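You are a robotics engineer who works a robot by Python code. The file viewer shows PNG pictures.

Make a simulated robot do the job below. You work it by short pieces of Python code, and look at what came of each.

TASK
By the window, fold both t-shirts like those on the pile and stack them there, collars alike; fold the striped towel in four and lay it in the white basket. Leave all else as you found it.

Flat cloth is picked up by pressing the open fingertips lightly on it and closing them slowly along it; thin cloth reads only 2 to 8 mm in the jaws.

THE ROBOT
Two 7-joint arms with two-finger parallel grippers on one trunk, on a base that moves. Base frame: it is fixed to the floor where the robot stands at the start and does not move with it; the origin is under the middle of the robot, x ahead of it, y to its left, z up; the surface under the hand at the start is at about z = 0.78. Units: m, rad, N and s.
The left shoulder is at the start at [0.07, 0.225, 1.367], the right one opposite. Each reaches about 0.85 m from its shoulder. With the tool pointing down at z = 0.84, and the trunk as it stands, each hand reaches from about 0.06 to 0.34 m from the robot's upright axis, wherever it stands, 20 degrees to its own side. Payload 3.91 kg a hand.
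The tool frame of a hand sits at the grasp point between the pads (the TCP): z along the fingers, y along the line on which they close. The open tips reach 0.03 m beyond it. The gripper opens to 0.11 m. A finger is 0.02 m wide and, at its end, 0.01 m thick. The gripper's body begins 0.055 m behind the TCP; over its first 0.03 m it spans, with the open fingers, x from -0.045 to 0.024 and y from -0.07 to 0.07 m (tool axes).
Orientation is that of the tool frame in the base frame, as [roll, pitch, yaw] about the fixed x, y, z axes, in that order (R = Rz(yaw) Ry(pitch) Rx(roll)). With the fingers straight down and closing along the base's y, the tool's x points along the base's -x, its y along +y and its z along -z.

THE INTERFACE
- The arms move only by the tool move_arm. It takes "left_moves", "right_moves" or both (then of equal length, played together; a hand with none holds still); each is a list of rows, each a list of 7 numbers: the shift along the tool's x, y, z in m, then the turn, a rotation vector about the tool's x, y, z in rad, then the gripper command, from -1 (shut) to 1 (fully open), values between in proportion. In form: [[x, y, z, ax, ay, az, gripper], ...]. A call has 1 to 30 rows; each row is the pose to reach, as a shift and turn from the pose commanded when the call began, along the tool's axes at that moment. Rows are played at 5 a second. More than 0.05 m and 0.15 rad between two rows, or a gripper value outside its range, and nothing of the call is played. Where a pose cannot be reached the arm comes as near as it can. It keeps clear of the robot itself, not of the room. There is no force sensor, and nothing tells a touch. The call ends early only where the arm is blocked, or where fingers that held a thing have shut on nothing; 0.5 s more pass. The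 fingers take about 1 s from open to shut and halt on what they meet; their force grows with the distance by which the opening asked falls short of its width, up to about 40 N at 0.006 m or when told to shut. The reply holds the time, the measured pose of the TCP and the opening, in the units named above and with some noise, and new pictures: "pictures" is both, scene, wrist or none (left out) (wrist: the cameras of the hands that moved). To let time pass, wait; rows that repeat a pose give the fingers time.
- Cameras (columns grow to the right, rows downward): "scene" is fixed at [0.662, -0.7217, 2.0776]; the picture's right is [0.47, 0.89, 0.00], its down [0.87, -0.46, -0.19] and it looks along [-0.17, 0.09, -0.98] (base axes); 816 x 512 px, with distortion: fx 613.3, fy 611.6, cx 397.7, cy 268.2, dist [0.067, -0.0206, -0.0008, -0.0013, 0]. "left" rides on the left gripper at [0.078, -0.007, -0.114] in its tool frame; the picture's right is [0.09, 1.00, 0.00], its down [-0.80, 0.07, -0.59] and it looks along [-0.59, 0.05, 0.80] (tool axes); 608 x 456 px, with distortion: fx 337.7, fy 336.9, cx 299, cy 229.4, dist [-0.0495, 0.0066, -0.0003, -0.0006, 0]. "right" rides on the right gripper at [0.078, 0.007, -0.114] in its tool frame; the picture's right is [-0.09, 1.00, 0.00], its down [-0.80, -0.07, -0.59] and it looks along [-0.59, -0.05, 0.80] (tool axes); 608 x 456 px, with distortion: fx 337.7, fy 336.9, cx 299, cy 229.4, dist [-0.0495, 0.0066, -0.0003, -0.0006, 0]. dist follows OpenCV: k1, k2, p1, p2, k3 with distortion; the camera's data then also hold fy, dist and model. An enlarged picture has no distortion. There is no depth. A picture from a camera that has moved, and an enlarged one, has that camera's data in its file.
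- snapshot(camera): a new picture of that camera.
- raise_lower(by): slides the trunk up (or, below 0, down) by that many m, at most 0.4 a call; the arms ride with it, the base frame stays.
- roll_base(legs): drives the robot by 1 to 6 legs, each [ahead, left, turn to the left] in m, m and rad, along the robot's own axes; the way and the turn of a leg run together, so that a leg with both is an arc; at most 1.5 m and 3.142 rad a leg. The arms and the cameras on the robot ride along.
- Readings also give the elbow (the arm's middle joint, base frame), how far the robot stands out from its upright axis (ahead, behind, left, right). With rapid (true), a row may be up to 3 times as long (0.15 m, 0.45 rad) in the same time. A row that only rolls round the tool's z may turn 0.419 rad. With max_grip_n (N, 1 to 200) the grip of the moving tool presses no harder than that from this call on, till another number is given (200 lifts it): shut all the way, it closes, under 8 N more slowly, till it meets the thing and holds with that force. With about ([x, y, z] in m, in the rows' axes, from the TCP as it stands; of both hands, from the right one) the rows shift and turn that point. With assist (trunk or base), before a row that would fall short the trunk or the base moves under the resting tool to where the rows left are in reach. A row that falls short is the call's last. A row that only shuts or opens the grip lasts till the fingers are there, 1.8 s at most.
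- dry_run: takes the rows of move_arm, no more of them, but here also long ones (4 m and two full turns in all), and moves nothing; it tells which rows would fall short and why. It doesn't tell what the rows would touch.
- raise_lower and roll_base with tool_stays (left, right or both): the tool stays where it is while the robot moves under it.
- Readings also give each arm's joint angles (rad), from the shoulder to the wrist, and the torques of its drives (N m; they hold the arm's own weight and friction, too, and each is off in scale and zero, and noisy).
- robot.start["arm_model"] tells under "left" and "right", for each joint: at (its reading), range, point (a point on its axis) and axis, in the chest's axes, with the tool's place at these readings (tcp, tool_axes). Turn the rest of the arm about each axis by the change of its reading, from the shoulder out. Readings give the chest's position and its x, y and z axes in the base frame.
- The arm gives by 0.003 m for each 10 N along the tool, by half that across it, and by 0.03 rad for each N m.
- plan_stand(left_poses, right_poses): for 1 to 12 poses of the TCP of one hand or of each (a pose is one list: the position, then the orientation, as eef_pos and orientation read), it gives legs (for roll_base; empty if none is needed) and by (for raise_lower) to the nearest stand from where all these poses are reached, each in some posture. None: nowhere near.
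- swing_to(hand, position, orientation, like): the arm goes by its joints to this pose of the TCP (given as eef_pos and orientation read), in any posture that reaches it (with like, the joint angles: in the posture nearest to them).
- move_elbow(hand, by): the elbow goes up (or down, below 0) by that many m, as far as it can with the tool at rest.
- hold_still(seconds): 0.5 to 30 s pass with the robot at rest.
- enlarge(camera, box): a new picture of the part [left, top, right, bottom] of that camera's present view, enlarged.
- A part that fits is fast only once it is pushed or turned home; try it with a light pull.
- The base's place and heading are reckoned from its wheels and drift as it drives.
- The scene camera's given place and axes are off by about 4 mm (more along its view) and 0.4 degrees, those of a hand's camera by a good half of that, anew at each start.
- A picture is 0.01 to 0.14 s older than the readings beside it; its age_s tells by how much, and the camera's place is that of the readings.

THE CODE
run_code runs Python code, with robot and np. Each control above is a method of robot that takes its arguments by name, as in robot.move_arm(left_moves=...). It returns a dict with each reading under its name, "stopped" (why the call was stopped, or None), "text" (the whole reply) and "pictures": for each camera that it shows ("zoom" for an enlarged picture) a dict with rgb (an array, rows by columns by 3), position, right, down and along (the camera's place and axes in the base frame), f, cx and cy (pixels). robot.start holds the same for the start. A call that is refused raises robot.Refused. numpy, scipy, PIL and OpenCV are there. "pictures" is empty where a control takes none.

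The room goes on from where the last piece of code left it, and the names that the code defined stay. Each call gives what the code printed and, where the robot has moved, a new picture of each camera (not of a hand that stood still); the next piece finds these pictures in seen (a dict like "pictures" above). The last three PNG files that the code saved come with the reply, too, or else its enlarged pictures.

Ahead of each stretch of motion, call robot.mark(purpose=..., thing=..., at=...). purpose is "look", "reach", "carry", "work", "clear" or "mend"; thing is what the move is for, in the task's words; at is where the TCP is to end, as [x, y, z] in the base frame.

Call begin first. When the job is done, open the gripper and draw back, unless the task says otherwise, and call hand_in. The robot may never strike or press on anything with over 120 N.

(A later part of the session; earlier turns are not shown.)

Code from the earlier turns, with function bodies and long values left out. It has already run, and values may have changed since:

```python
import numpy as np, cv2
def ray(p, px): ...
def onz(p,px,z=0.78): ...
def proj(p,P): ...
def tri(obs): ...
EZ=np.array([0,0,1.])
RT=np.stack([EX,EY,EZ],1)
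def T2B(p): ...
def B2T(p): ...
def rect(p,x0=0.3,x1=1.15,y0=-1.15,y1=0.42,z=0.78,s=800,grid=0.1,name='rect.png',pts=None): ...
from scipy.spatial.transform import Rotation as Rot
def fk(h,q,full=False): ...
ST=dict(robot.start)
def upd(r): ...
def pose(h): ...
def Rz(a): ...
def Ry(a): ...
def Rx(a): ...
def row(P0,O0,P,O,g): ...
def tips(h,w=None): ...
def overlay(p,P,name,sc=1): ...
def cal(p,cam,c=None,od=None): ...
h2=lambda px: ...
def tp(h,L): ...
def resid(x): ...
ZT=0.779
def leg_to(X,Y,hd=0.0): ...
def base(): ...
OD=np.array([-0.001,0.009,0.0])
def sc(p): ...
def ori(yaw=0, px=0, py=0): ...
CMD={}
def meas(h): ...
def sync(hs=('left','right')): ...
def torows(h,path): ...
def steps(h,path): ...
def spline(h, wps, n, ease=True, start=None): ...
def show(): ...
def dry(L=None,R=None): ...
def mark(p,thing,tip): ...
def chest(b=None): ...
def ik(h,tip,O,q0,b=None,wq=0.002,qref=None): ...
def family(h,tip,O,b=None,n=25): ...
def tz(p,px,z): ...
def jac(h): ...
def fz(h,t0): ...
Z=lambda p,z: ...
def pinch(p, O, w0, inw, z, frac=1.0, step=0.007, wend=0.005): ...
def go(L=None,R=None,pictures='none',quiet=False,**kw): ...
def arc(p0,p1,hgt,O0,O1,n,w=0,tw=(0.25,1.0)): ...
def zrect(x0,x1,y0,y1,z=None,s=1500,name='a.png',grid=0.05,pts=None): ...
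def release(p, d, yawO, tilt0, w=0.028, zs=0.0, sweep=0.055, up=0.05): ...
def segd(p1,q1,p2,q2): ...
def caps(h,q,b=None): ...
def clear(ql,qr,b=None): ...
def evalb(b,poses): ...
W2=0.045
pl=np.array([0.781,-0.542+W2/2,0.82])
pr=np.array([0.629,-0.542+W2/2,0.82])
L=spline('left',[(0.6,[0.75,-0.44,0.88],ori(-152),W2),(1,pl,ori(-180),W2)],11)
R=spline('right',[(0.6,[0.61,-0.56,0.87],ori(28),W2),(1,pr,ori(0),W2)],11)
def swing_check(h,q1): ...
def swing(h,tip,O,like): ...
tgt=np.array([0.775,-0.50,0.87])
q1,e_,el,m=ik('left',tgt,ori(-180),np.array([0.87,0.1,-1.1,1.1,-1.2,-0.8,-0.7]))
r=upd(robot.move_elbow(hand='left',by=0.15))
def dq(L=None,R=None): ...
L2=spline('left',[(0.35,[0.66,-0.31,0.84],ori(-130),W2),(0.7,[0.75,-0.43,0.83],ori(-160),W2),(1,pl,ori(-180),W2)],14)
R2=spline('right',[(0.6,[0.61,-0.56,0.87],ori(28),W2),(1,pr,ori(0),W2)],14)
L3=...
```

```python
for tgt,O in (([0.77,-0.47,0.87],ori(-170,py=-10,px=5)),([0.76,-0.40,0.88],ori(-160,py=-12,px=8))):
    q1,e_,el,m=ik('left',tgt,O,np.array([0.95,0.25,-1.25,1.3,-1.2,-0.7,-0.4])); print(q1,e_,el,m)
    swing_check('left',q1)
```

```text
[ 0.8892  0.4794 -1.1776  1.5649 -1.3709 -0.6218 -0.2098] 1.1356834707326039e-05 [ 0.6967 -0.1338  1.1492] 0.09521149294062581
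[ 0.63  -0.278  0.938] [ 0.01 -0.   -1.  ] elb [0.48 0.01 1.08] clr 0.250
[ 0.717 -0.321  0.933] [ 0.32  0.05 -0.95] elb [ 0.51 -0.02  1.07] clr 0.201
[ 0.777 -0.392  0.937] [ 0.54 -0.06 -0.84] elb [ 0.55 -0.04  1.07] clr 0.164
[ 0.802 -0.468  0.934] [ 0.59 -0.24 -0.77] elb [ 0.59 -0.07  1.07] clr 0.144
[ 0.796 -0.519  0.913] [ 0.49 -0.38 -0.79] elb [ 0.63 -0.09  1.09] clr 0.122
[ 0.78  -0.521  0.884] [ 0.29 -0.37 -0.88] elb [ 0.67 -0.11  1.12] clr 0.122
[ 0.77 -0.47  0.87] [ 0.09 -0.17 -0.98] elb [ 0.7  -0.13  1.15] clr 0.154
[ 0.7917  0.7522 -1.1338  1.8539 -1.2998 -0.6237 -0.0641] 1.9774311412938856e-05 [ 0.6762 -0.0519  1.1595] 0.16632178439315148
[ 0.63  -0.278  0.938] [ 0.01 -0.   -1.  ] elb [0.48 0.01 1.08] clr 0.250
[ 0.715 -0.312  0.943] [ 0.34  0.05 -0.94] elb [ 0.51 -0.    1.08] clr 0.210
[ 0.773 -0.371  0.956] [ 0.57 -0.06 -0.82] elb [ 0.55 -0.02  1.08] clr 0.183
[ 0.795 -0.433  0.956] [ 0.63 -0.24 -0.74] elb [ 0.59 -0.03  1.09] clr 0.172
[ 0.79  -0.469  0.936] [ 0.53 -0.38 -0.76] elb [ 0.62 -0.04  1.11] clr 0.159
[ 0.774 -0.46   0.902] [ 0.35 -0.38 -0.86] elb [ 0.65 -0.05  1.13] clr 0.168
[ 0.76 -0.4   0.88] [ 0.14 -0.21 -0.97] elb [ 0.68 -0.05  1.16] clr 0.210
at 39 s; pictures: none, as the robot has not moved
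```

```python
tgt,O=[0.77,-0.47,0.87],ori(-170,py=-10,px=5)
q1,e_,el,m=ik('left',tgt,O,np.array([0.95,0.25,-1.25,1.3,-1.2,-0.7,-0.4]))
mark('reach','yellow t-shirt',pl)
swing('left',tgt,O,q1); show()
L=spline('left',[(1,pl,ori(-180),W2)],10)
R=spline('right',[(0.6,[0.61,-0.56,0.87],ori(28),W2),(1,pr,ori(0),W2)],10)
if dry(L,R): go(L,R)
```

```text
None
left tip [ 0.7707 -0.4703  0.8699] err mm [0. 0. 0.] rot [0. 0. 0.] w 0.0398 q [0.944, 0.492, -1.25, 1.578, -1.335, -0.581, -0.183] tq [15.82, -0.49, 7.89, 3.36, 0.47, -0.01, -0.2] elb [ 0.7  -0.13  1.16]
right tip [ 0.594  -0.6513  0.9326] err mm [-0.6 -0.7  0. ] rot [0. 0. 0.] w 0.0405 q [1.59, 0.831, -1.92, 2.098, -1.274, -0.157, 1.244] tq [16.76, 0.21, 4.65, 1.01, -0.01, 0.0, -0.03] elb [ 0.42 -0.86  1.31]
left 10 max step [0.009 0.031]
right 10 max step [0.022 0.148]
every row is in reach
left tip [ 0.7804 -0.5198  0.8202] err mm [-0.6 -0.3  0.2] rot [ 0.     0.003 -0.001] w 0.0457 q [1.11, 0.119, -1.499, 1.009, -1.323, -0.389, -0.398] tq [18.46, -2.37, 6.61, 2.29, -0.02, -0.13, -0.12] elb [ 0.7  -0.25  1.18]
right tip [ 0.6283 -0.5196  0.8202] err mm [-0.7 -0.1  0.2] rot [-0.004 -0.004  0.003] w 0.0445 q [1.222, 0.347, -1.854, 1.709, -1.213, -0.389, 2.557] tq [18.42, -0.01, 4.64, 3.1, -0.02, 0.08, -0.07] elb [ 0.52 -0.77  1.21]
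at 45 s; pictures: scene, right, left
```

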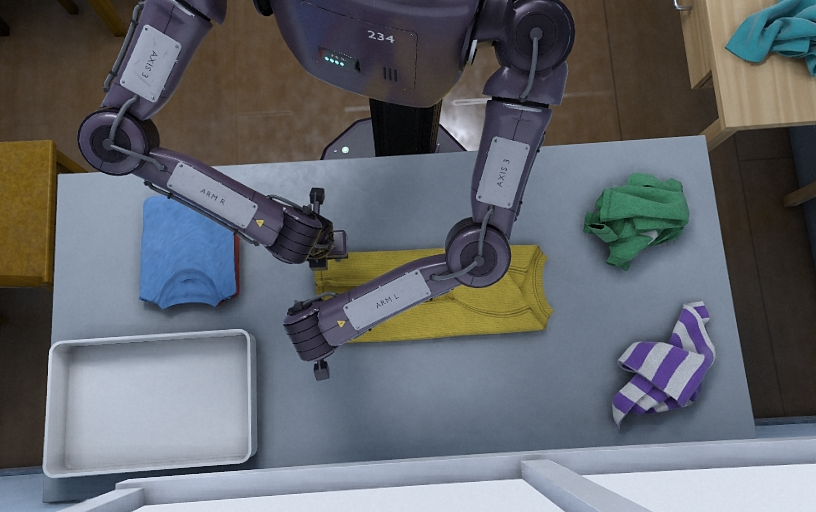

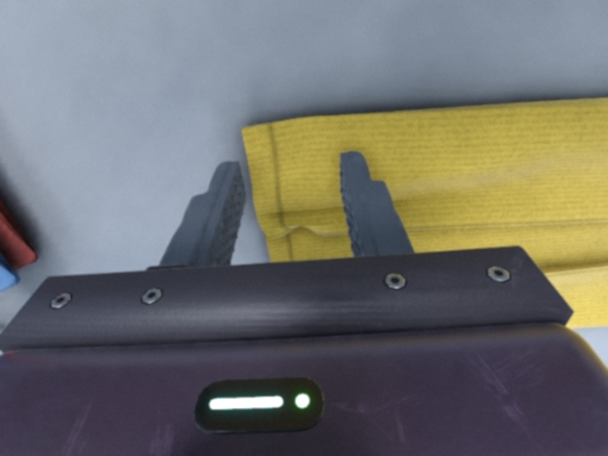

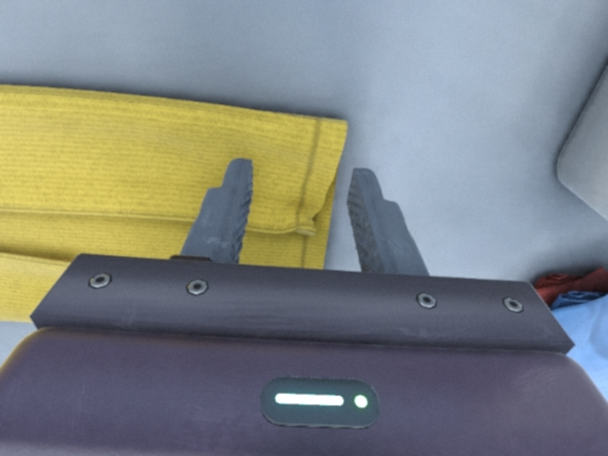

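```python
V={k:cal(v,k) for k,v in seen.items()}
print('R',tz(V['right'],[(242,128),(256,215),(270,260),(300,117),(600,98)],ZT+0.008))
print('L',tz(V['left'],[(348,121),(338,170),(324,268),(200,102),(10,85)],ZT+0.008))
def simpath(h,path,b=None,q=None,ev=3):
    q=np.array(ST[h+'_joint angles']) if q is None else q; out=[]
    for i,(t,O,w) in enumerate(path):
        if i%ev and i!=len(path)-1: continue
        q,e_,el,m=ik(h,t,O,q,b); out.append((q,e_,m,el))
    return out
def sim2(L,R,b=None,ql=None,qr=None,ev=3):
    A=simpath('left',L,b,ql,ev);B=simpath('right',R,b,qr,ev)
    for a,c in zip(A,B): print(a[0].round(2),'e%.3f'%a[1],c[0].round(2),'e%.3f'%c[1],'clr %.3f'%clear(a[0],c[0],b))
    return A[-1][0],B[-1][0]
La=[([0.781,-0.50,0.785],ori(-180),0),([0.781,-0.435,0.875],ori(-180,py=-8),0)]
Ra=[([0.629,-0.50,0.785],ori(0),0),([0.629,-0.435,0.875],ori(0,py=-8),0)]
ql,qr=sim2(La,Ra,ev=1)
b2=base()+[0,0.27,0,0]
sim2([([0.781,-0.165,0.875],ori(-180,py=-8),0),([0.781,-0.11,0.805],ori(-180,py=-25),0),([0.781,-0.05,0.805],ori(-180),0),([0.783,-0.085,0.79],ori(-180),0)],
     [([0.629,-0.165,0.875],ori(0,py=-8),0),([0.629,-0.11,0.805],ori(0,py=-25),0),([0.629,-0.05,0.805],ori(0),0),([0.629,-0.085,0.79],ori(0),0)],b2,ql,qr,ev=1)
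```

```text
R [[ 0.6152 -0.5455  0.787 ]
 [ 0.6711 -0.5471  0.787 ]
 [ 0.7094 -0.5436  0.787 ]
 [ 0.6121 -0.5145  0.787 ]
 [ 0.6136 -0.3584  0.787 ]]
L [[ 0.8004 -0.5425  0.787 ]
 [ 0.7717 -0.5418  0.787 ]
 [ 0.6946 -0.5443  0.787 ]
 [ 0.8034 -0.4661  0.787 ]
 [ 0.8049 -0.3703  0.787 ]]
[ 1.05  0.15 -1.54  0.99 -1.23 -0.39 -0.46] e0.000 [ 1.15  0.26 -1.89  1.58 -1.14 -0.41  2.51] e0.000 clr 0.041
[ 1.09  0.58 -1.4   1.56 -1.32 -0.36 -0.34] e0.000 [ 1.32 -0.04 -1.84  1.61 -1.47 -0.3   2.91] e0.000 clr 0.048
[ 1.09  0.58 -1.4   1.56 -1.32 -0.36 -0.34] e0.000 [ 1.32 -0.04 -1.84  1.61 -1.47 -0.3   2.91] e0.000 clr 0.048
[ 0.84  0.9  -1.43  1.64 -0.78 -0.18 -0.73] e0.000 [ 1.15 -0.4  -2.05  1.15 -1.47 -0.34  2.9 ] e0.037 clr 0.054
[ 1.    0.76 -1.52  1.57 -1.22 -0.4  -0.49] e0.000 [ 1.15 -0.3  -1.94  1.26 -1.22 -0.31  2.79] e0.000 clr 0.045
[ 1.    0.64 -1.53  1.46 -1.21 -0.41 -0.48] e0.000 [ 1.15 -0.2  -1.96  1.33 -1.17 -0.32  2.76] e0.000 clr 0.047
at 45 s; pictures: none, as the robot has not moved
```

```python
def axis_in(O,inw):
    u=O[:,1]; return u if u[:2]@np.array(inw[:2],float)>0 else -u
def at_inner(c,O,w,inw): return np.array(c,float)-axis_in(O,inw)*w/2
def pinch2(c,Of,w0,inw,wend=0.008,step=0.007,dz=0.0):
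    # c: pad corner of the inner finger, which stays put; Of(u): orientation along the closing
    n=int(np.ceil((w0-wend-0.006)/step)); ws=list(np.linspace(w0,wend+0.006,n+1)[1:])+[0,0,0]; lag=[w0]+ws[:-1]; out=[]
    for w,l in zip(ws,lag):
        l=max(l,wend); u=(w0-l)/(w0-wend); O=Of(u); out.append((at_inner(np.array(c)+[0,0,dz*u],O,l,inw),O,w))
    return out
W2=0.048
cl=np.array([0.780,-0.5455+W2,0.0]); cr=np.array([0.633,-0.5485+W2,0.0])
OL,OR=ori(-180,py=6),ori(0,py=6)
zs_=(0.808,0.795,0.788,0.7842)
L=[(at_inner(Z(cl,z),OL,W2,[0,1]),OL,W2) for z in zs_];R=[(at_inner(Z(cr,z),OR,W2,[0,1]),OR,W2) for z in zs_]
if dry(L,R):
    mark('reach','yellow t-shirt',L[-1][0]); go(L,R)
```

```text
left 4 max step [0.016 0.105]
right 4 max step [0.017 0.105]
every row is in reach
left tip [ 0.78  -0.521  0.784] err mm [-0.   0.4  2.3] rot [-0. -0.  0.] w 0.0485 q [1.089, -0.068, -1.578, 0.689, -1.299, -0.372, -0.489] tq [15.77, -4.88, 4.46, 1.23, 0.61, 0.24, -0.14] elb [ 0.68 -0.3   1.18]
right tip [ 0.6325 -0.5239  0.7832] err mm [-0.5  0.4  1.5] rot [-0.002 -0.002  0.004] w 0.0485 q [1.145, 0.415, -1.862, 1.621, -1.035, -0.342, 2.353] tq [15.06, -0.41, 3.59, 2.57, -0.01, 0.2, 0.02] elb [ 0.49 -0.78  1.2 ]
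at 46 s; pictures: scene, right, left
```

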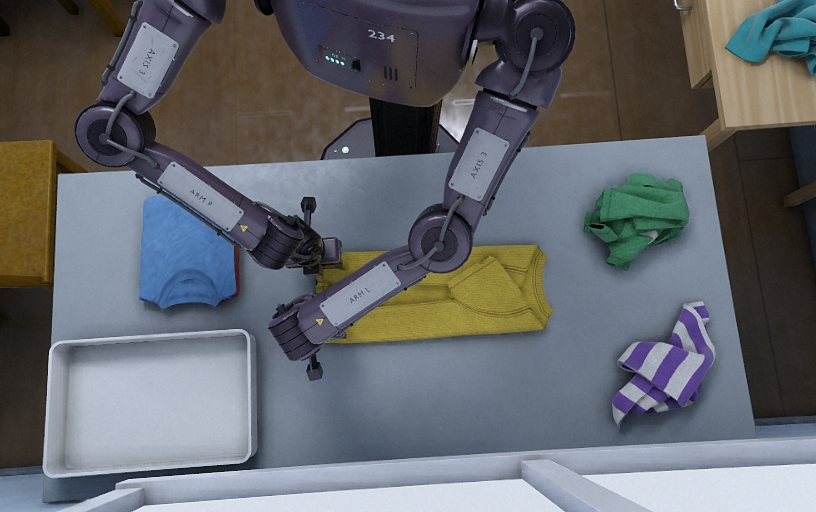

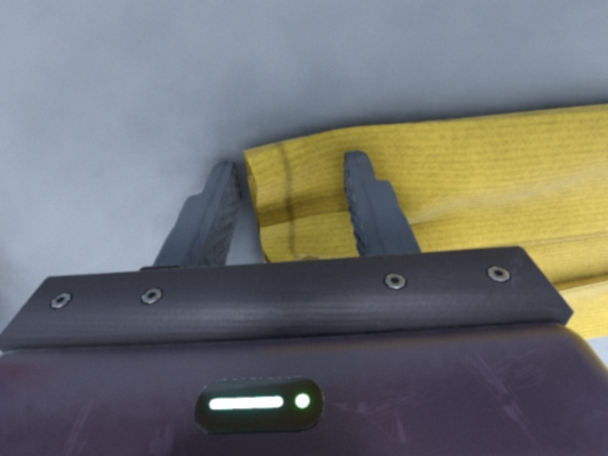

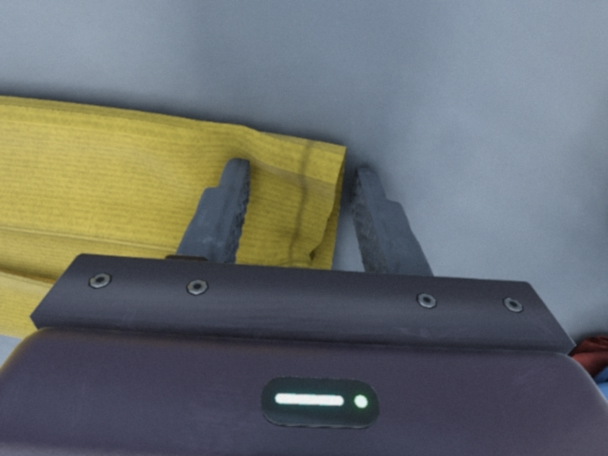

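```python
L=pinch2(Z(cl,0.7845),lambda u:ori(-180,py=6+3*u),W2,[0,1]);R=pinch2(Z(cr,0.784),lambda u:ori(0,py=6+3*u),W2,[0,1])
if dry(L,R): go(L,R)
```

```text
left 8 max step [0.003 0.009]
right 8 max step [0.003 0.009]
every row is in reach
left tip [ 0.779  -0.5023  0.7846] err mm [-1.  -0.8  0.7] rot [-0.003  0.005 -0.001] w 0.0065 q [1.091, -0.045, -1.583, 0.721, -1.347, -0.386, -0.463] tq [17.97, -2.54, 4.85, 0.74, -0.38, -0.22, -0.14] elb [ 0.68 -0.29  1.18]
right tip [ 0.6325 -0.5055  0.7836] err mm [-0.5 -1.   0.2] rot [-0.001 -0.002  0.003] w 0.0063 q [1.124, 0.41, -1.843, 1.621, -1.009, -0.326, 2.346] tq [16.14, -0.73, 4.31, 2.9, 0.23, 0.2, -0.04] elb [ 0.49 -0.78  1.19]
at 49 s; pictures: scene, right, left
```

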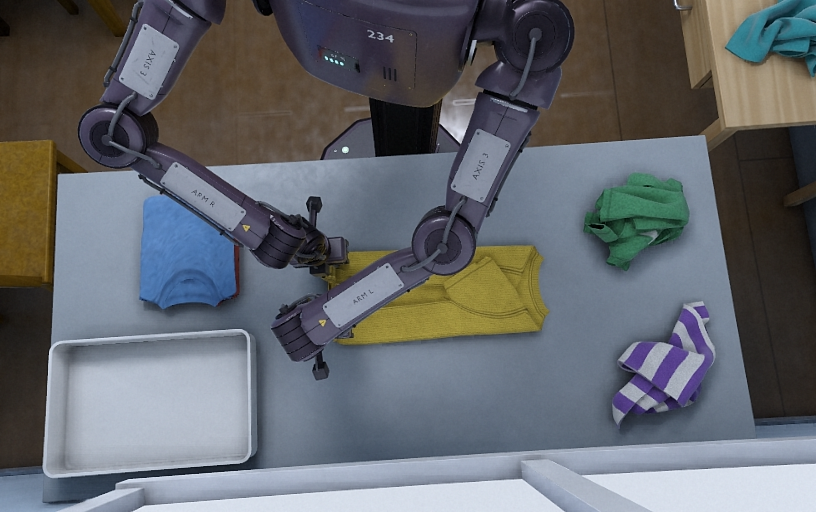

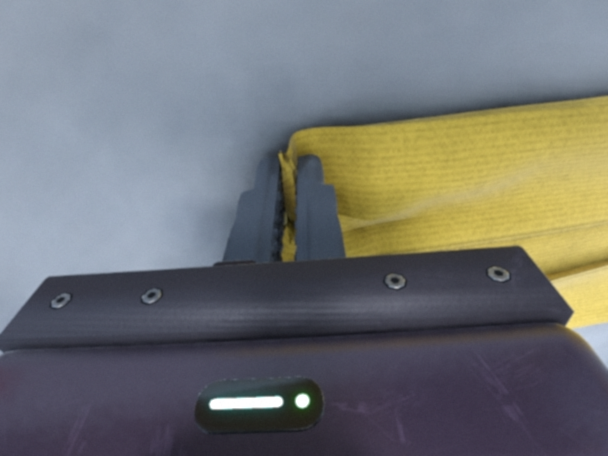

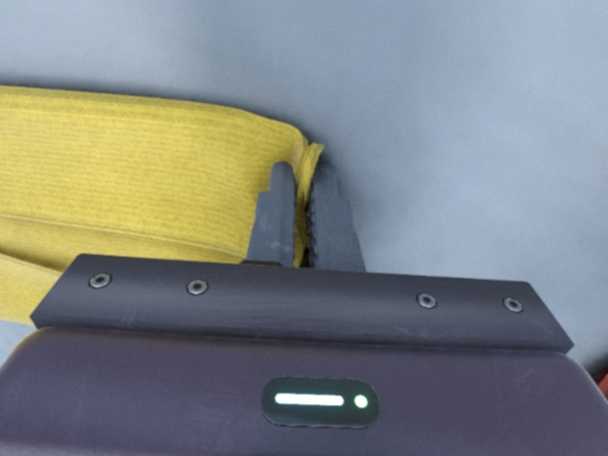

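```python
L=spline('left',[(0.45,[0.780,-0.487,0.83],ori(-180,py=4),0),(1,[0.780,-0.44,0.878],ori(-180,py=-5),0)],8)
R=spline('right',[(0.45,[0.633,-0.490,0.83],ori(0,py=4,px=2),0),(1,[0.633,-0.443,0.878],ori(0,py=-2,px=5),0)],8)
if dry(L,R):
    mark('work','yellow t-shirt',[0.78,-0.12,0.80]); go(L,R)
    p=zrect(0.52,0.9,-0.62,0.02,s=1800)
```

```text
left 8 max step [0.018 0.043]
right 8 max step [0.018 0.032]
every row is in reach
left tip [ 0.78   -0.439   0.8784] err mm [0.  1.  0.4] rot [ 0.004  0.005 -0.003] w 0.006 q [1.304, 0.511, -1.674, 1.557, -1.246, -0.211, -0.211] tq [17.03, -0.87, 8.19, 0.5, 0.23, -0.08, -0.14] elb [ 0.74 -0.14  1.24]
right tip [ 0.6328 -0.4424  0.8783] err mm [-0.2  0.6  0.3] rot [-0.002 -0.002  0.001] w 0.005 q [1.381, 0.093, -1.883, 1.785, -1.302, -0.354, 2.911] tq [16.7, -0.34, 4.94, 1.92, -0.04, -0.03, -0.09] elb [ 0.56 -0.7   1.25]
at 52 s; pictures: scene, right, left, a.png
```

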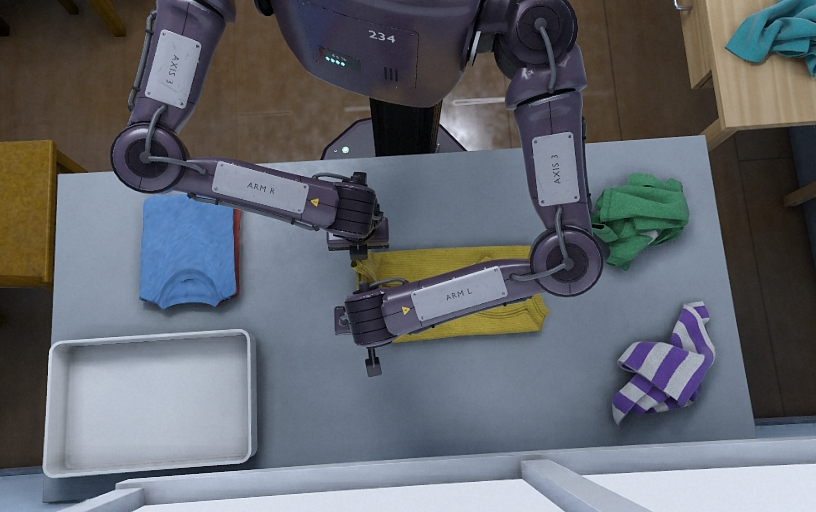

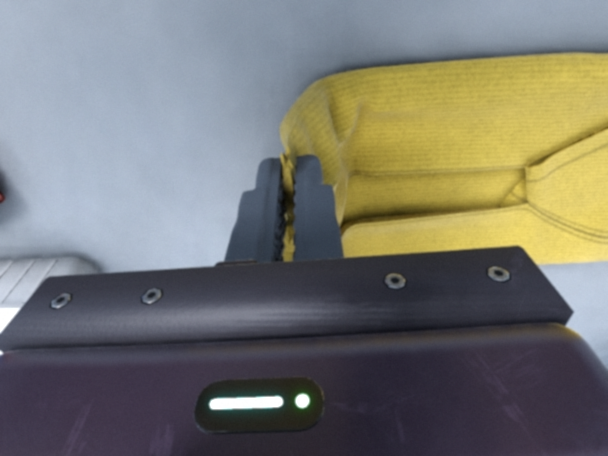

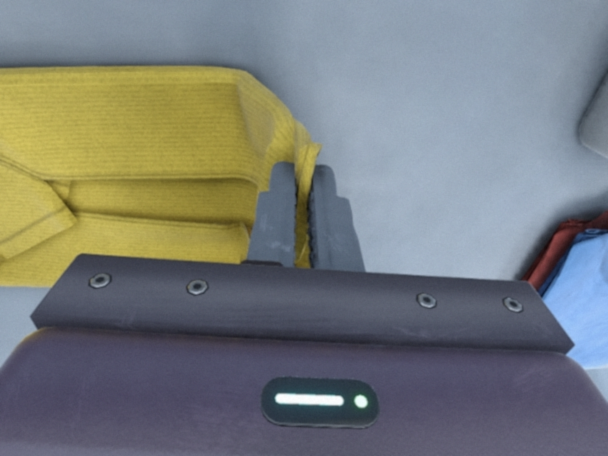

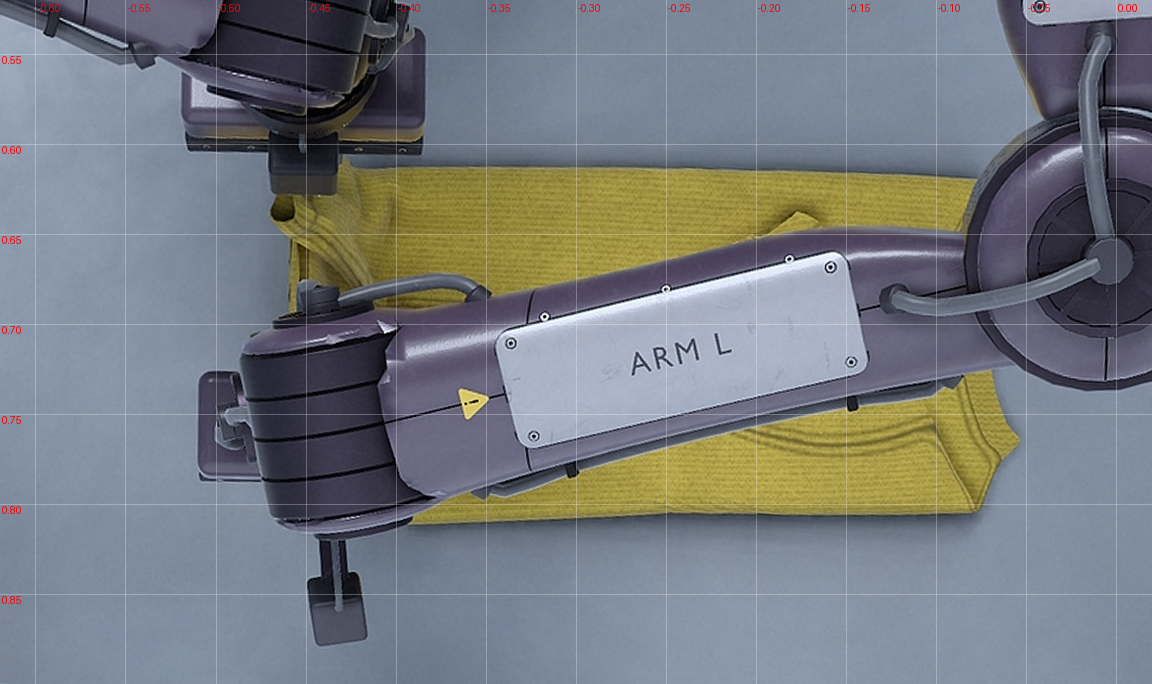

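```python
b=base(); lg=leg_to(b[0],b[1]+0.28,b[2]); print(lg)
def roll(legs,**kw):
    r=upd(robot.roll_base(legs=legs,**kw)); print('stopped',r['stopped'],'base',base()); sync(); show(); return r
roll([lg])
p=zrect(0.52,0.9,-0.5,0.1,s=1800)
```

```text
[-0.09670360369551988, 0.2627706472045534, 0.0]
stopped None base [  0.3031  -0.0843 -20.1471   1.3163]
left tip [ 0.7787 -0.1664  0.878 ] err mm [0. 0. 0.] rot [0. 0. 0.] w 0.006 q [1.3, 0.518, -1.672, 1.562, -1.241, -0.211, -0.215] tq [17.01, -1.11, 8.17, 0.7, 0.29, -0.01, -0.18] elb [0.74 0.13 1.24]
right tip [ 0.6313 -0.1684  0.8784] err mm [0. 0. 0.] rot [0. 0. 0.] w 0.005 q [1.381, 0.089, -1.883, 1.784, -1.304, -0.354, 2.915] tq [17.02, -0.59, 4.91, 1.52, -0.09, 0.08, -0.1] elb [ 0.56 -0.43  1.25]
at 56 s; pictures: scene, right, left, a.png
```

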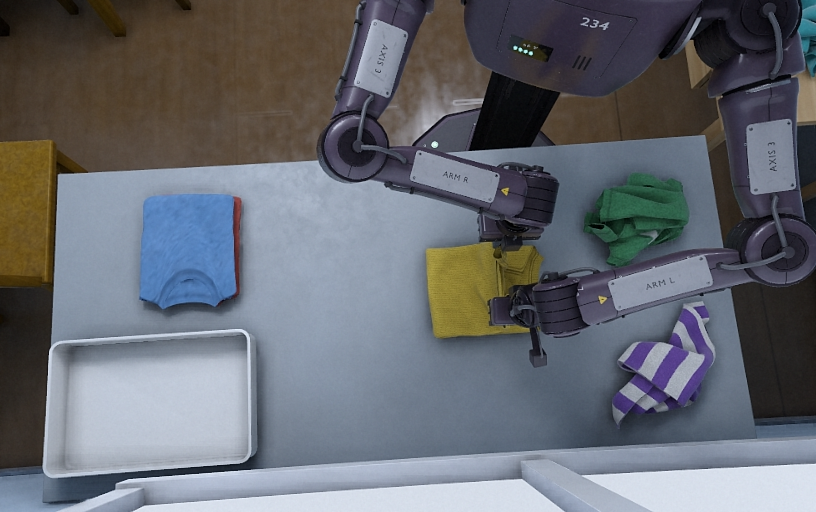

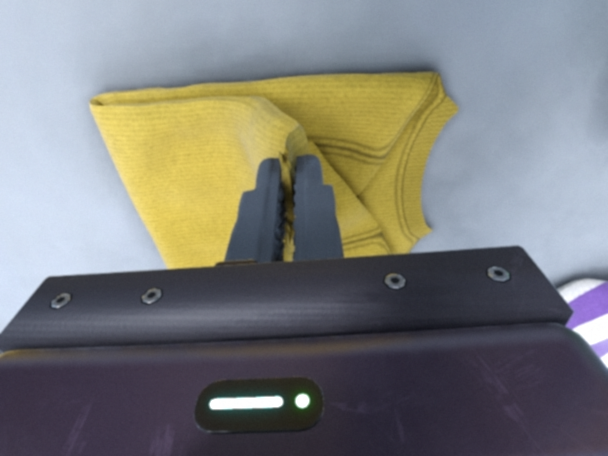

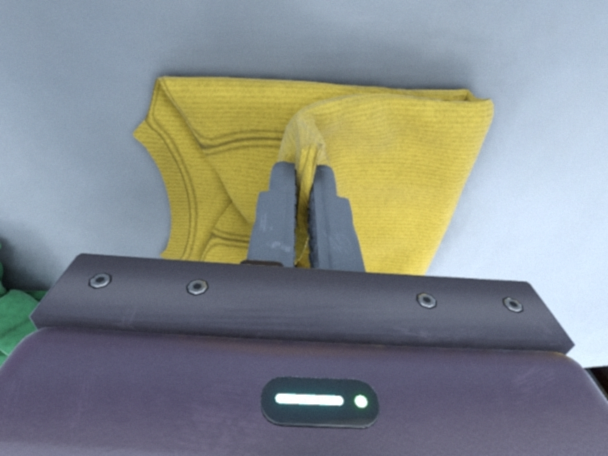

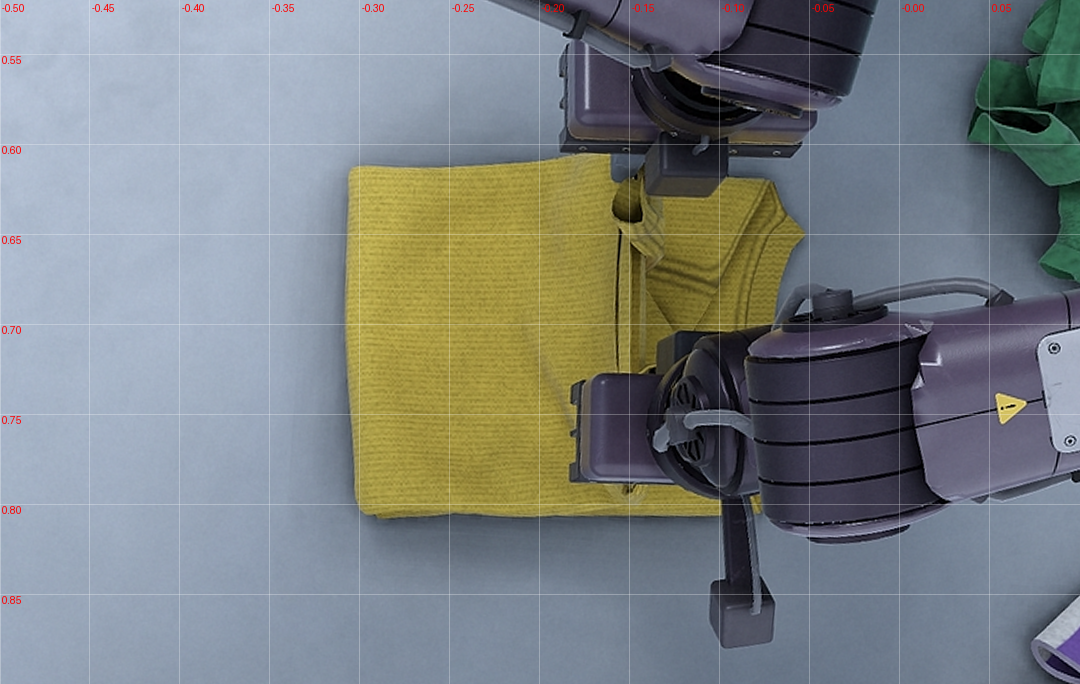

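```python
V={k:cal(v,k) for k,v in seen.items()}
print('R corner,tip,fartip',tz(V['right'],[(438,72),(459,107),(432,231)],ZT+0.005),'fold',tz(V['right'],[(90,101),(166,268)],ZT+0.012))
print('L corner,tip',tz(V['left'],[(160,76),(133,134)],ZT+0.005),'fold',tz(V['left'],[(494,101),(427,274)],ZT+0.012))
a=robot.enlarge(camera='scene', box=[470,230,560,300])
```

```text
R corner,tip,fartip [[ 0.6203 -0.0774  0.784 ]
 [ 0.6449 -0.0592  0.784 ]
 [ 0.7603 -0.0592  0.784 ]] fold [[ 0.6157 -0.3089  0.791 ]
 [ 0.7848 -0.3168  0.791 ]]
L corner,tip [[ 0.8    -0.0841  0.784 ]
 [ 0.7605 -0.0601  0.784 ]] fold [[ 0.8007 -0.3111  0.791 ]
 [ 0.6297 -0.3168  0.791 ]]
at 59 s; pictures: 088_zoom.png
```

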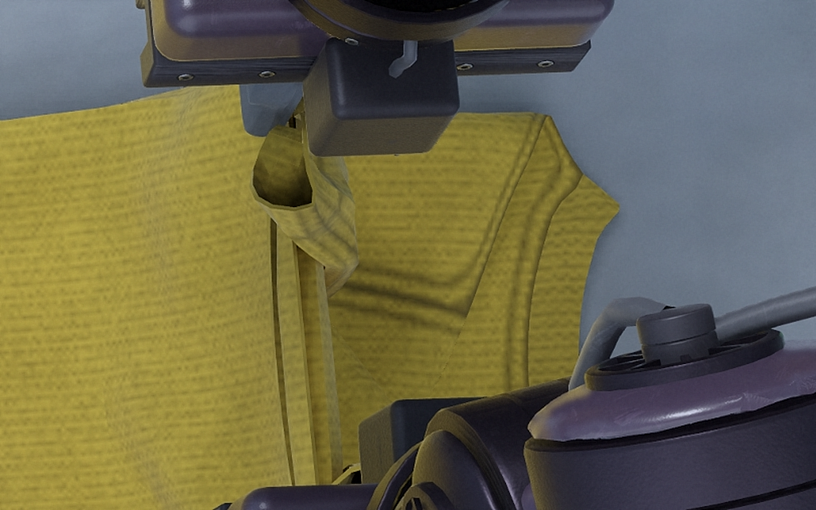

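```python
OD[:2]+=[-0.004,-0.0065]
L=spline('left',[(0.5,[0.778,-0.143,0.845],ori(-180,py=-13),0),(1,[0.778,-0.128,0.803],ori(-180,py=-22),0)],7)
R=spline('right',[(0.5,[0.633,-0.143,0.845],ori(0,py=-7,px=4),0),(1,[0.634,-0.126,0.802],ori(0,py=-14,px=3),0)],7)
if dry(L,R):
    mark('work','yellow t-shirt',L[-1][0]); go(L,R)
    a=robot.enlarge(camera='scene', box=[420,220,570,350])
```

```text
left 7 max step [0.016 0.052]
right 7 max step [0.016 0.041]
every row is in reach
left tip [ 0.777  -0.1298  0.8031] err mm [-1.  -1.8  0.1] rot [-0.002  0.    -0.001] w 0.0053 q [1.066, 0.806, -1.698, 1.625, -0.733, -0.178, -0.562] tq [14.12, 1.34, 7.61, 1.94, 0.74, 0.21, -0.17] elb [0.7  0.22 1.21]
right tip [ 0.6343 -0.1276  0.8026] err mm [ 0.3 -1.6  0.6] rot [ 0.006 -0.002  0.001] w 0.005 q [1.21, -0.286, -2.03, 1.302, -1.365, -0.365, 2.904] tq [16.14, -2.27, 4.33, 1.83, -0.4, -0.13, -0.06] elb [ 0.57 -0.32  1.21]
at 62 s; pictures: scene, right, left, 091_zoom.png
```

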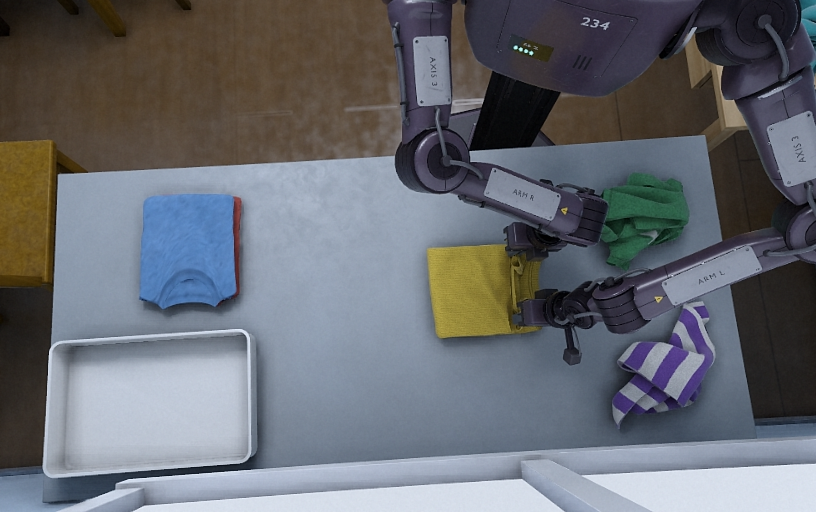

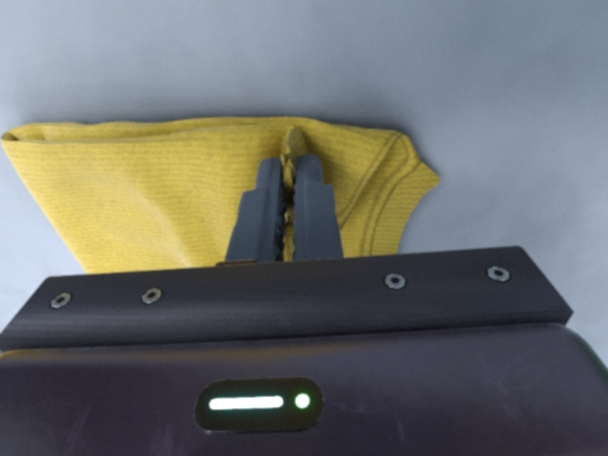

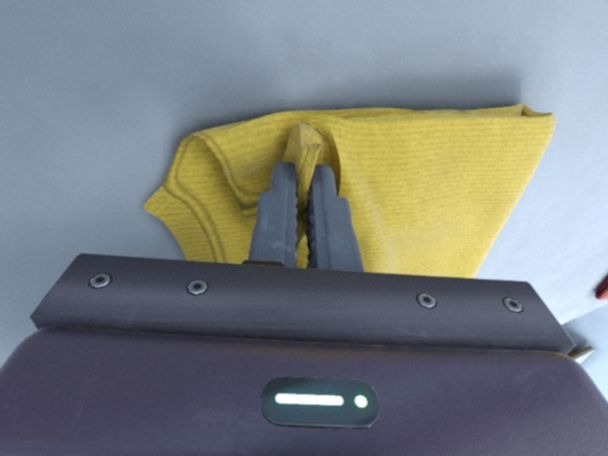

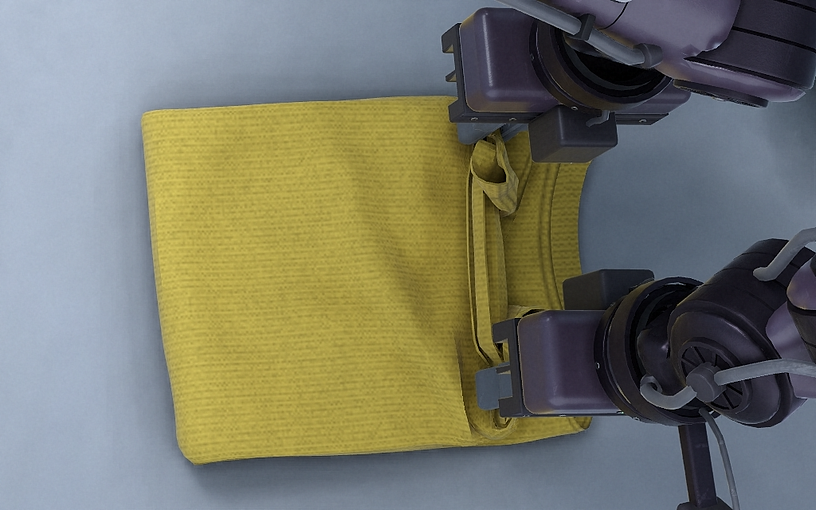

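```python
def release2(p,d,Of,w=0.028,zs=0.0,sweep=0.045,up=0.03,wend=0.05,back=0.0):
    d=np.array([d[0],d[1],0.]); p=np.array(p,float)
    return [(p,Of(0.85),0.014),(p+d*0.003,Of(0.65),0.021),(p+d*0.007+EZ*zs*0.5,Of(0.45),w),(p+d*0.012+EZ*zs,Of(0.3),w),
            (p+d*(0.012+sweep*0.3)+EZ*zs,Of(0.15),w),(p+d*(0.012+sweep*0.62)+EZ*zs,Of(0),w),(p+d*(0.012+sweep)+EZ*(zs+0.003),Of(0),w),
            (p+d*(0.016+sweep)+EZ*(zs+up*0.55),Of(0),(w+wend)/2),(p+d*(0.012+sweep-back)+EZ*(zs+up),Of(0),wend)]
L=release2(CMD['left'][0],[0,1],lambda k:ori(-180,py=-22*k),zs=0.0,sweep=0.042,up=0.035,back=0.012,wend=0.055)
R=release2(CMD['right'][0],[0,1],lambda k:ori(0,py=-14*k,px=3*k),zs=0.001,sweep=0.042,up=0.035,back=0.012,wend=0.055)
if dry(L,R):
    mark('clear','yellow t-shirt',L[-1][0]); go(L,R)
    a=robot.enlarge(camera='scene', box=[420,220,570,350])
```

```text
left 9 max step [0.022 0.077]
right 9 max step [0.022 0.05 ]
every row is in reach
left tip [ 0.7775 -0.0875  0.8386] err mm [-0.5 -1.5  0.6] rot [-0.002 -0.002 -0.001] w 0.055 q [1.243, 0.656, -1.731, 1.616, -1.215, -0.279, -0.284] tq [15.91, -0.31, 7.6, 0.98, -0.11, -0.05, -0.12] elb [0.73 0.18 1.23]
right tip [ 0.6346 -0.0855  0.8384] err mm [ 0.6 -1.5  0.4] rot [-0.     0.002 -0.001] w 0.055 q [1.253, -0.164, -1.892, 1.445, -1.265, -0.279, 2.834] tq [16.62, -1.69, 4.91, 2.33, 0.09, -0.01, -0.06] elb [ 0.57 -0.35  1.22]
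at 64 s; pictures: scene, right, left, 095_zoom.png
```

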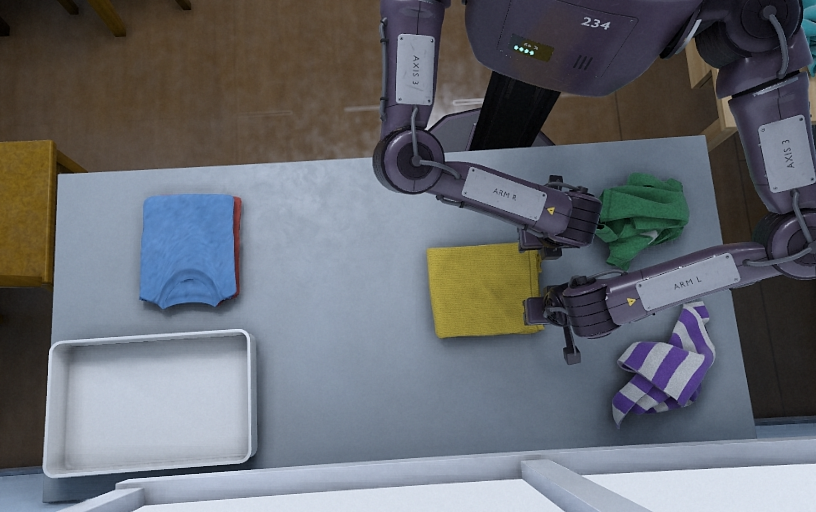

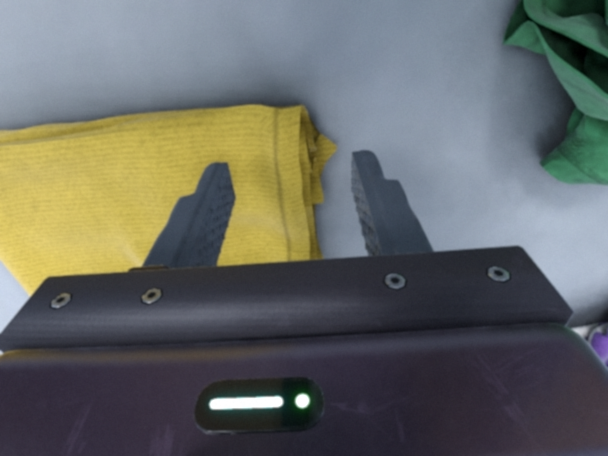

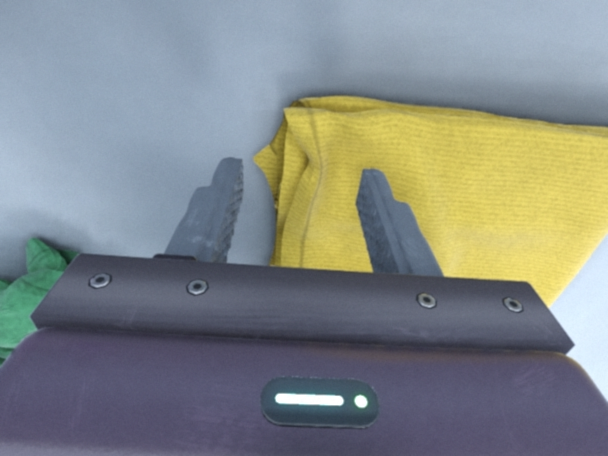

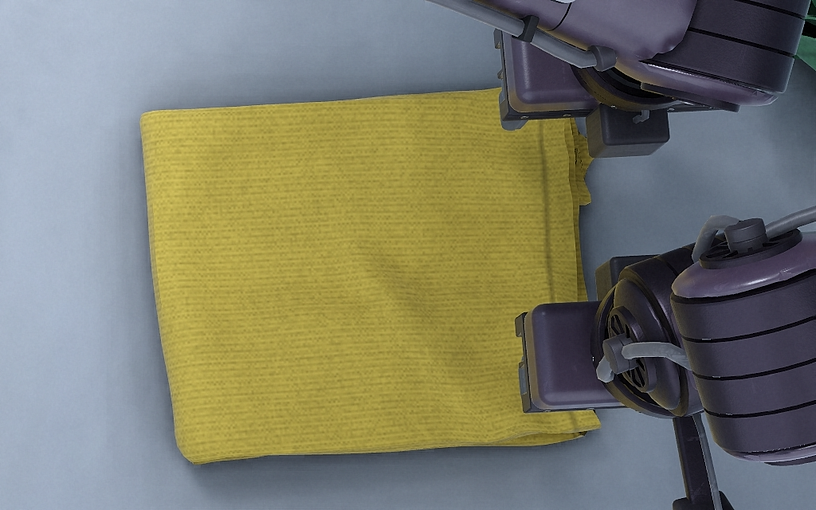

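```python
V={k:cal(v,k) for k,v in seen.items()}
print('R hem',tz(V['right'],[(302,106),(305,170),(312,255)],ZT+0.014),'low',tz(V['right'],[(320,135),(336,148)],ZT+0.004))
print('L hem',tz(V['left'],[(284,109),(285,160),(276,260)],ZT+0.016),'low',tz(V['left'],[(298,99),(271,143),(253,158)],ZT+0.004))
W3=0.062
cl=np.array([0.779,-0.064-W3+0.001,0]); cr=np.array([0.631,-0.061-W3+0.001,0])
OL,OR=ori(-180,py=-11),ori(0,py=-11)
zs_=(0.822,0.806,0.797,0.793)
L=[(at_inner(Z(cl,z),O_,W3,[0,-1]),O_,W3) for z,O_ in zip(zs_,[ori(-180,py=-6),OL,OL,OL])]
R=[(at_inner(Z(cr,z),O_,W3,[0,-1]),O_,W3) for z,O_ in zip(zs_,[ori(0,py=-6),OR,OR,OR])]
L2=pinch2(Z(cl,0.791),lambda u:ori(-180,py=-11-7*u),W3,[0,-1],wend=0.014);R2=pinch2(Z(cr,0.791),lambda u:ori(0,py=-11-7*u),W3,[0,-1],wend=0.014)
print(dq(L+L2,R+R2))
```

```text
R hem [[ 0.6162 -0.0787  0.793 ]
 [ 0.6549 -0.0802  0.793 ]
 [ 0.7237 -0.0806  0.793 ]] low [[ 0.6374 -0.0695  0.783 ]
 [ 0.6466 -0.0601  0.783 ]]
L hem [[ 0.7977 -0.0764  0.795 ]
 [ 0.7676 -0.079   0.795 ]
 [ 0.6876 -0.0779  0.795 ]] low [[ 0.8004 -0.0838  0.783 ]
 [ 0.7725 -0.0697  0.783 ]
 [ 0.7616 -0.0589  0.783 ]]
right hand would fall short: row 2, 3, 4, 5, 6, 7, 8, 9, 10, 11, 12, 13 (row 2: the arm would meet the robot's body; short by 0.005 m and 0.017 rad; another posture of the arm reaches the last pose; with assist the robot looks for a place from which the rows are in reach)
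at 64 s; pictures: scene
```

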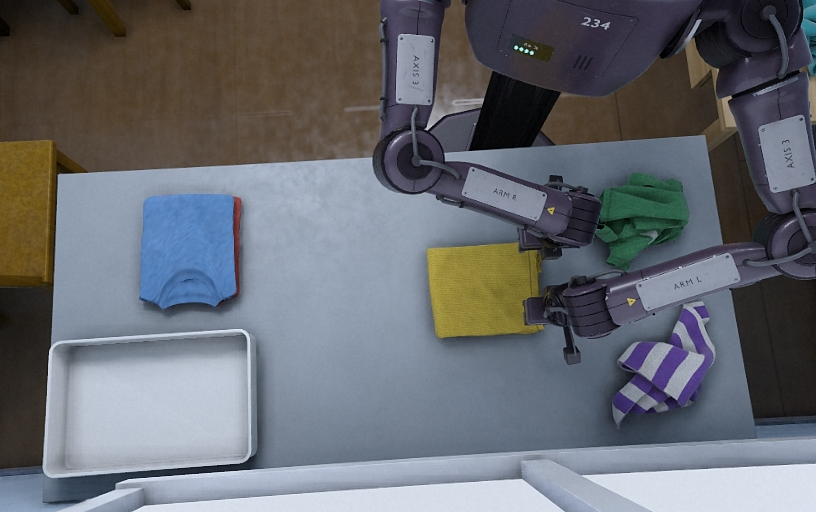

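```python
mark('reach','yellow t-shirt',[0.779,-0.095,0.79])
roll([[0.0,0.0,0.21]],tool_stays='both')
V={k:cal(robot.snapshot(camera=k)['pictures'][k],k) for k in ('left','right')}
L=[(at_inner(Z(cl,z),O_,W3,[0,-1]),O_,W3) for z,O_ in zip(zs_,[ori(-180,py=-6),OL,OL,OL])]
R=[(at_inner(Z(cr,z),O_,W3,[0,-1]),O_,W3) for z,O_ in zip(zs_,[ori(0,py=-6),OR,OR,OR])]
print(dq(L+L2,R+R2))
```

```text
stopped None base [ 0.3019 -0.0822 -8.9171  1.3164]
left tip [ 0.7771 -0.094   0.838 ] err mm [0. 0. 0.] rot [0. 0. 0.] w 0.055 q [1.258, 0.346, -1.731, 1.388, -1.25, -0.241, -0.393] tq [17.11, -0.81, 7.86, 1.02, 0.02, -0.15, -0.13] elb [0.69 0.16 1.23]
right tip [ 0.6343 -0.0898  0.8378] err mm [0. 0. 0.] rot [0. 0. 0.] w 0.055 q [1.265, 0.061, -1.881, 1.627, -1.258, -0.326, 2.99] tq [16.9, -1.29, 4.87, 2.21, 0.01, -0.03, -0.03] elb [ 0.62 -0.36  1.22]
every row is in reach
at 67 s; pictures: scene, right, left
```

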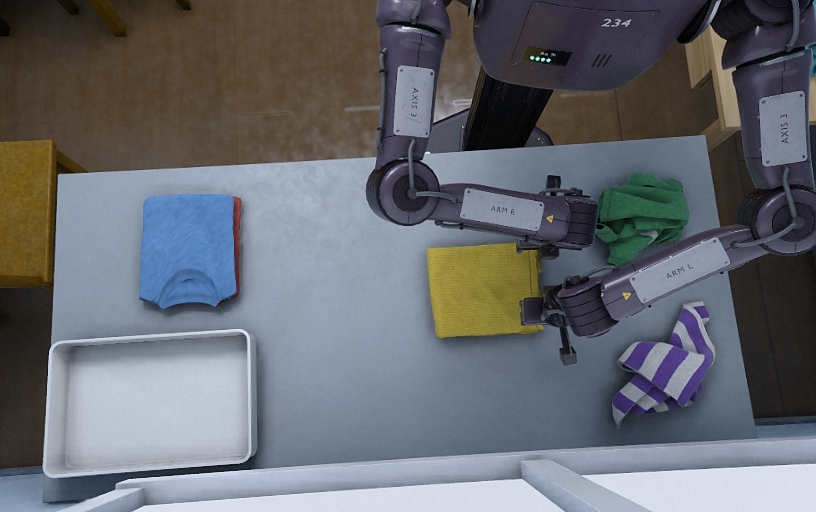

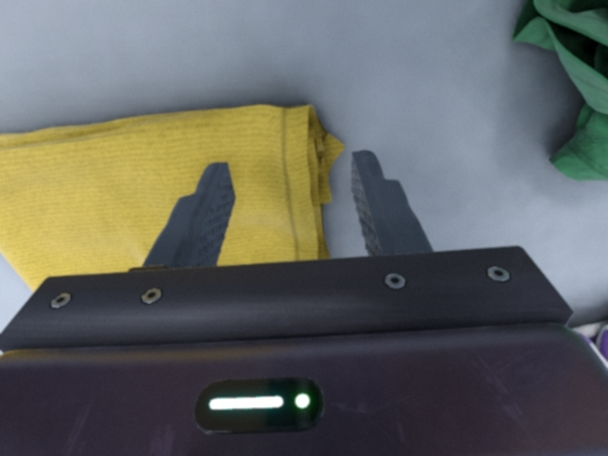

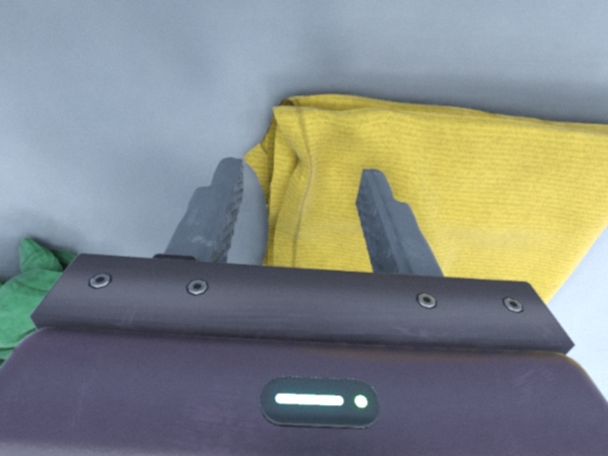

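```python
go(L,R)
```

```text
left tip [ 0.7791 -0.0954  0.7884] err mm [ 0.1 -0.8  1.3] rot [-0.004 -0.002 -0.001] w 0.0615 q [1.134, 0.463, -1.733, 1.379, -0.963, -0.215, -0.581] tq [15.17, 0.65, 6.33, 1.11, -0.29, -0.11, -0.15] elb [0.67 0.2  1.2 ]
right tip [ 0.6311 -0.0922  0.7875] err mm [ 0.1 -0.6  0.4] rot [-0.002  0.002 -0.001] w 0.0617 q [1.175, -0.157, -1.991, 1.328, -1.335, -0.337, 2.979] tq [16.19, -2.25, 4.52, 2.56, 0.01, 0.07, -0.02] elb [ 0.61 -0.3   1.2 ]
at 68 s; pictures: scene, right, left
```

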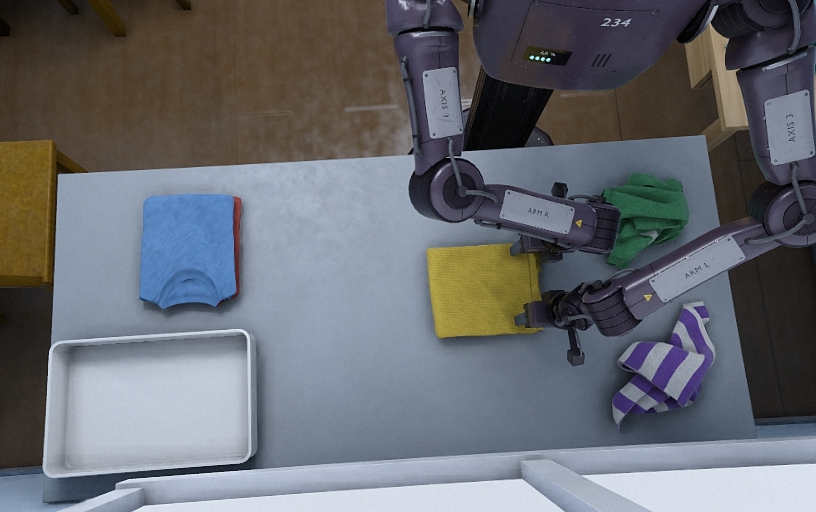

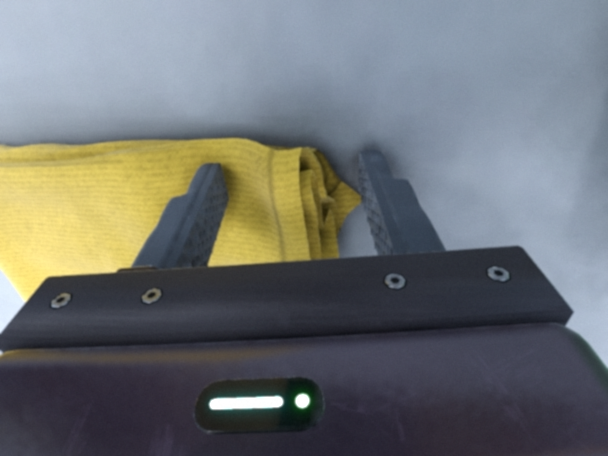

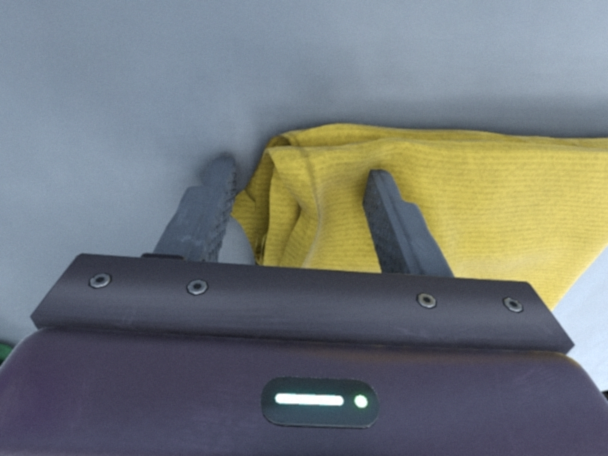

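```python
L2=pinch2(Z(cl,0.7925),lambda u:ori(-180,py=-11-7*u),W3,[0,-1],wend=0.014,dz=-0.003);R2=pinch2(Z(cr,0.7915),lambda u:ori(0,py=-11-7*u),W3,[0,-1],wend=0.014,dz=-0.003)
go(L2,R2)
L=spline('left',[(1,CMD['left'][0]+[0,-0.012,0.05],ori(-180,py=-10),0)],4);R=spline('right',[(1,CMD['right'][0]+[0,-0.012,0.05],ori(0,py=-8),0)],4)
if min(ST['left_grip_width'],ST['right_grip_width'])>0.008 and dry(L,R):
    mark('carry','yellow t-shirt',[0.69,-0.74,0.83]); go(L,R)
a=robot.enlarge(camera='scene', box=[420,220,570,350])
```

```text
left tip [ 0.7792 -0.1199  0.7903] err mm [ 0.2 -1.5  3. ] rot [-0.008 -0.002 -0.003] w 0.0077 q [1.096, 0.489, -1.703, 1.388, -0.857, -0.166, -0.635] tq [14.62, 0.96, 5.21, 0.14, -0.2, -0.36, -0.2] elb [0.67 0.21 1.19]
right tip [ 0.6313 -0.1146  0.7869] err mm [0.3 0.8 0.6] rot [ 0.004 -0.    -0.001] w 0.0067 q [1.166, -0.208, -2.023, 1.262, -1.426, -0.332, 3.005] tq [14.98, -2.18, 3.55, 1.43, -0.62, 0.19, -0.05] elb [ 0.61 -0.28  1.19]
at 71 s; pictures: scene, right, left, 107_zoom.png
```

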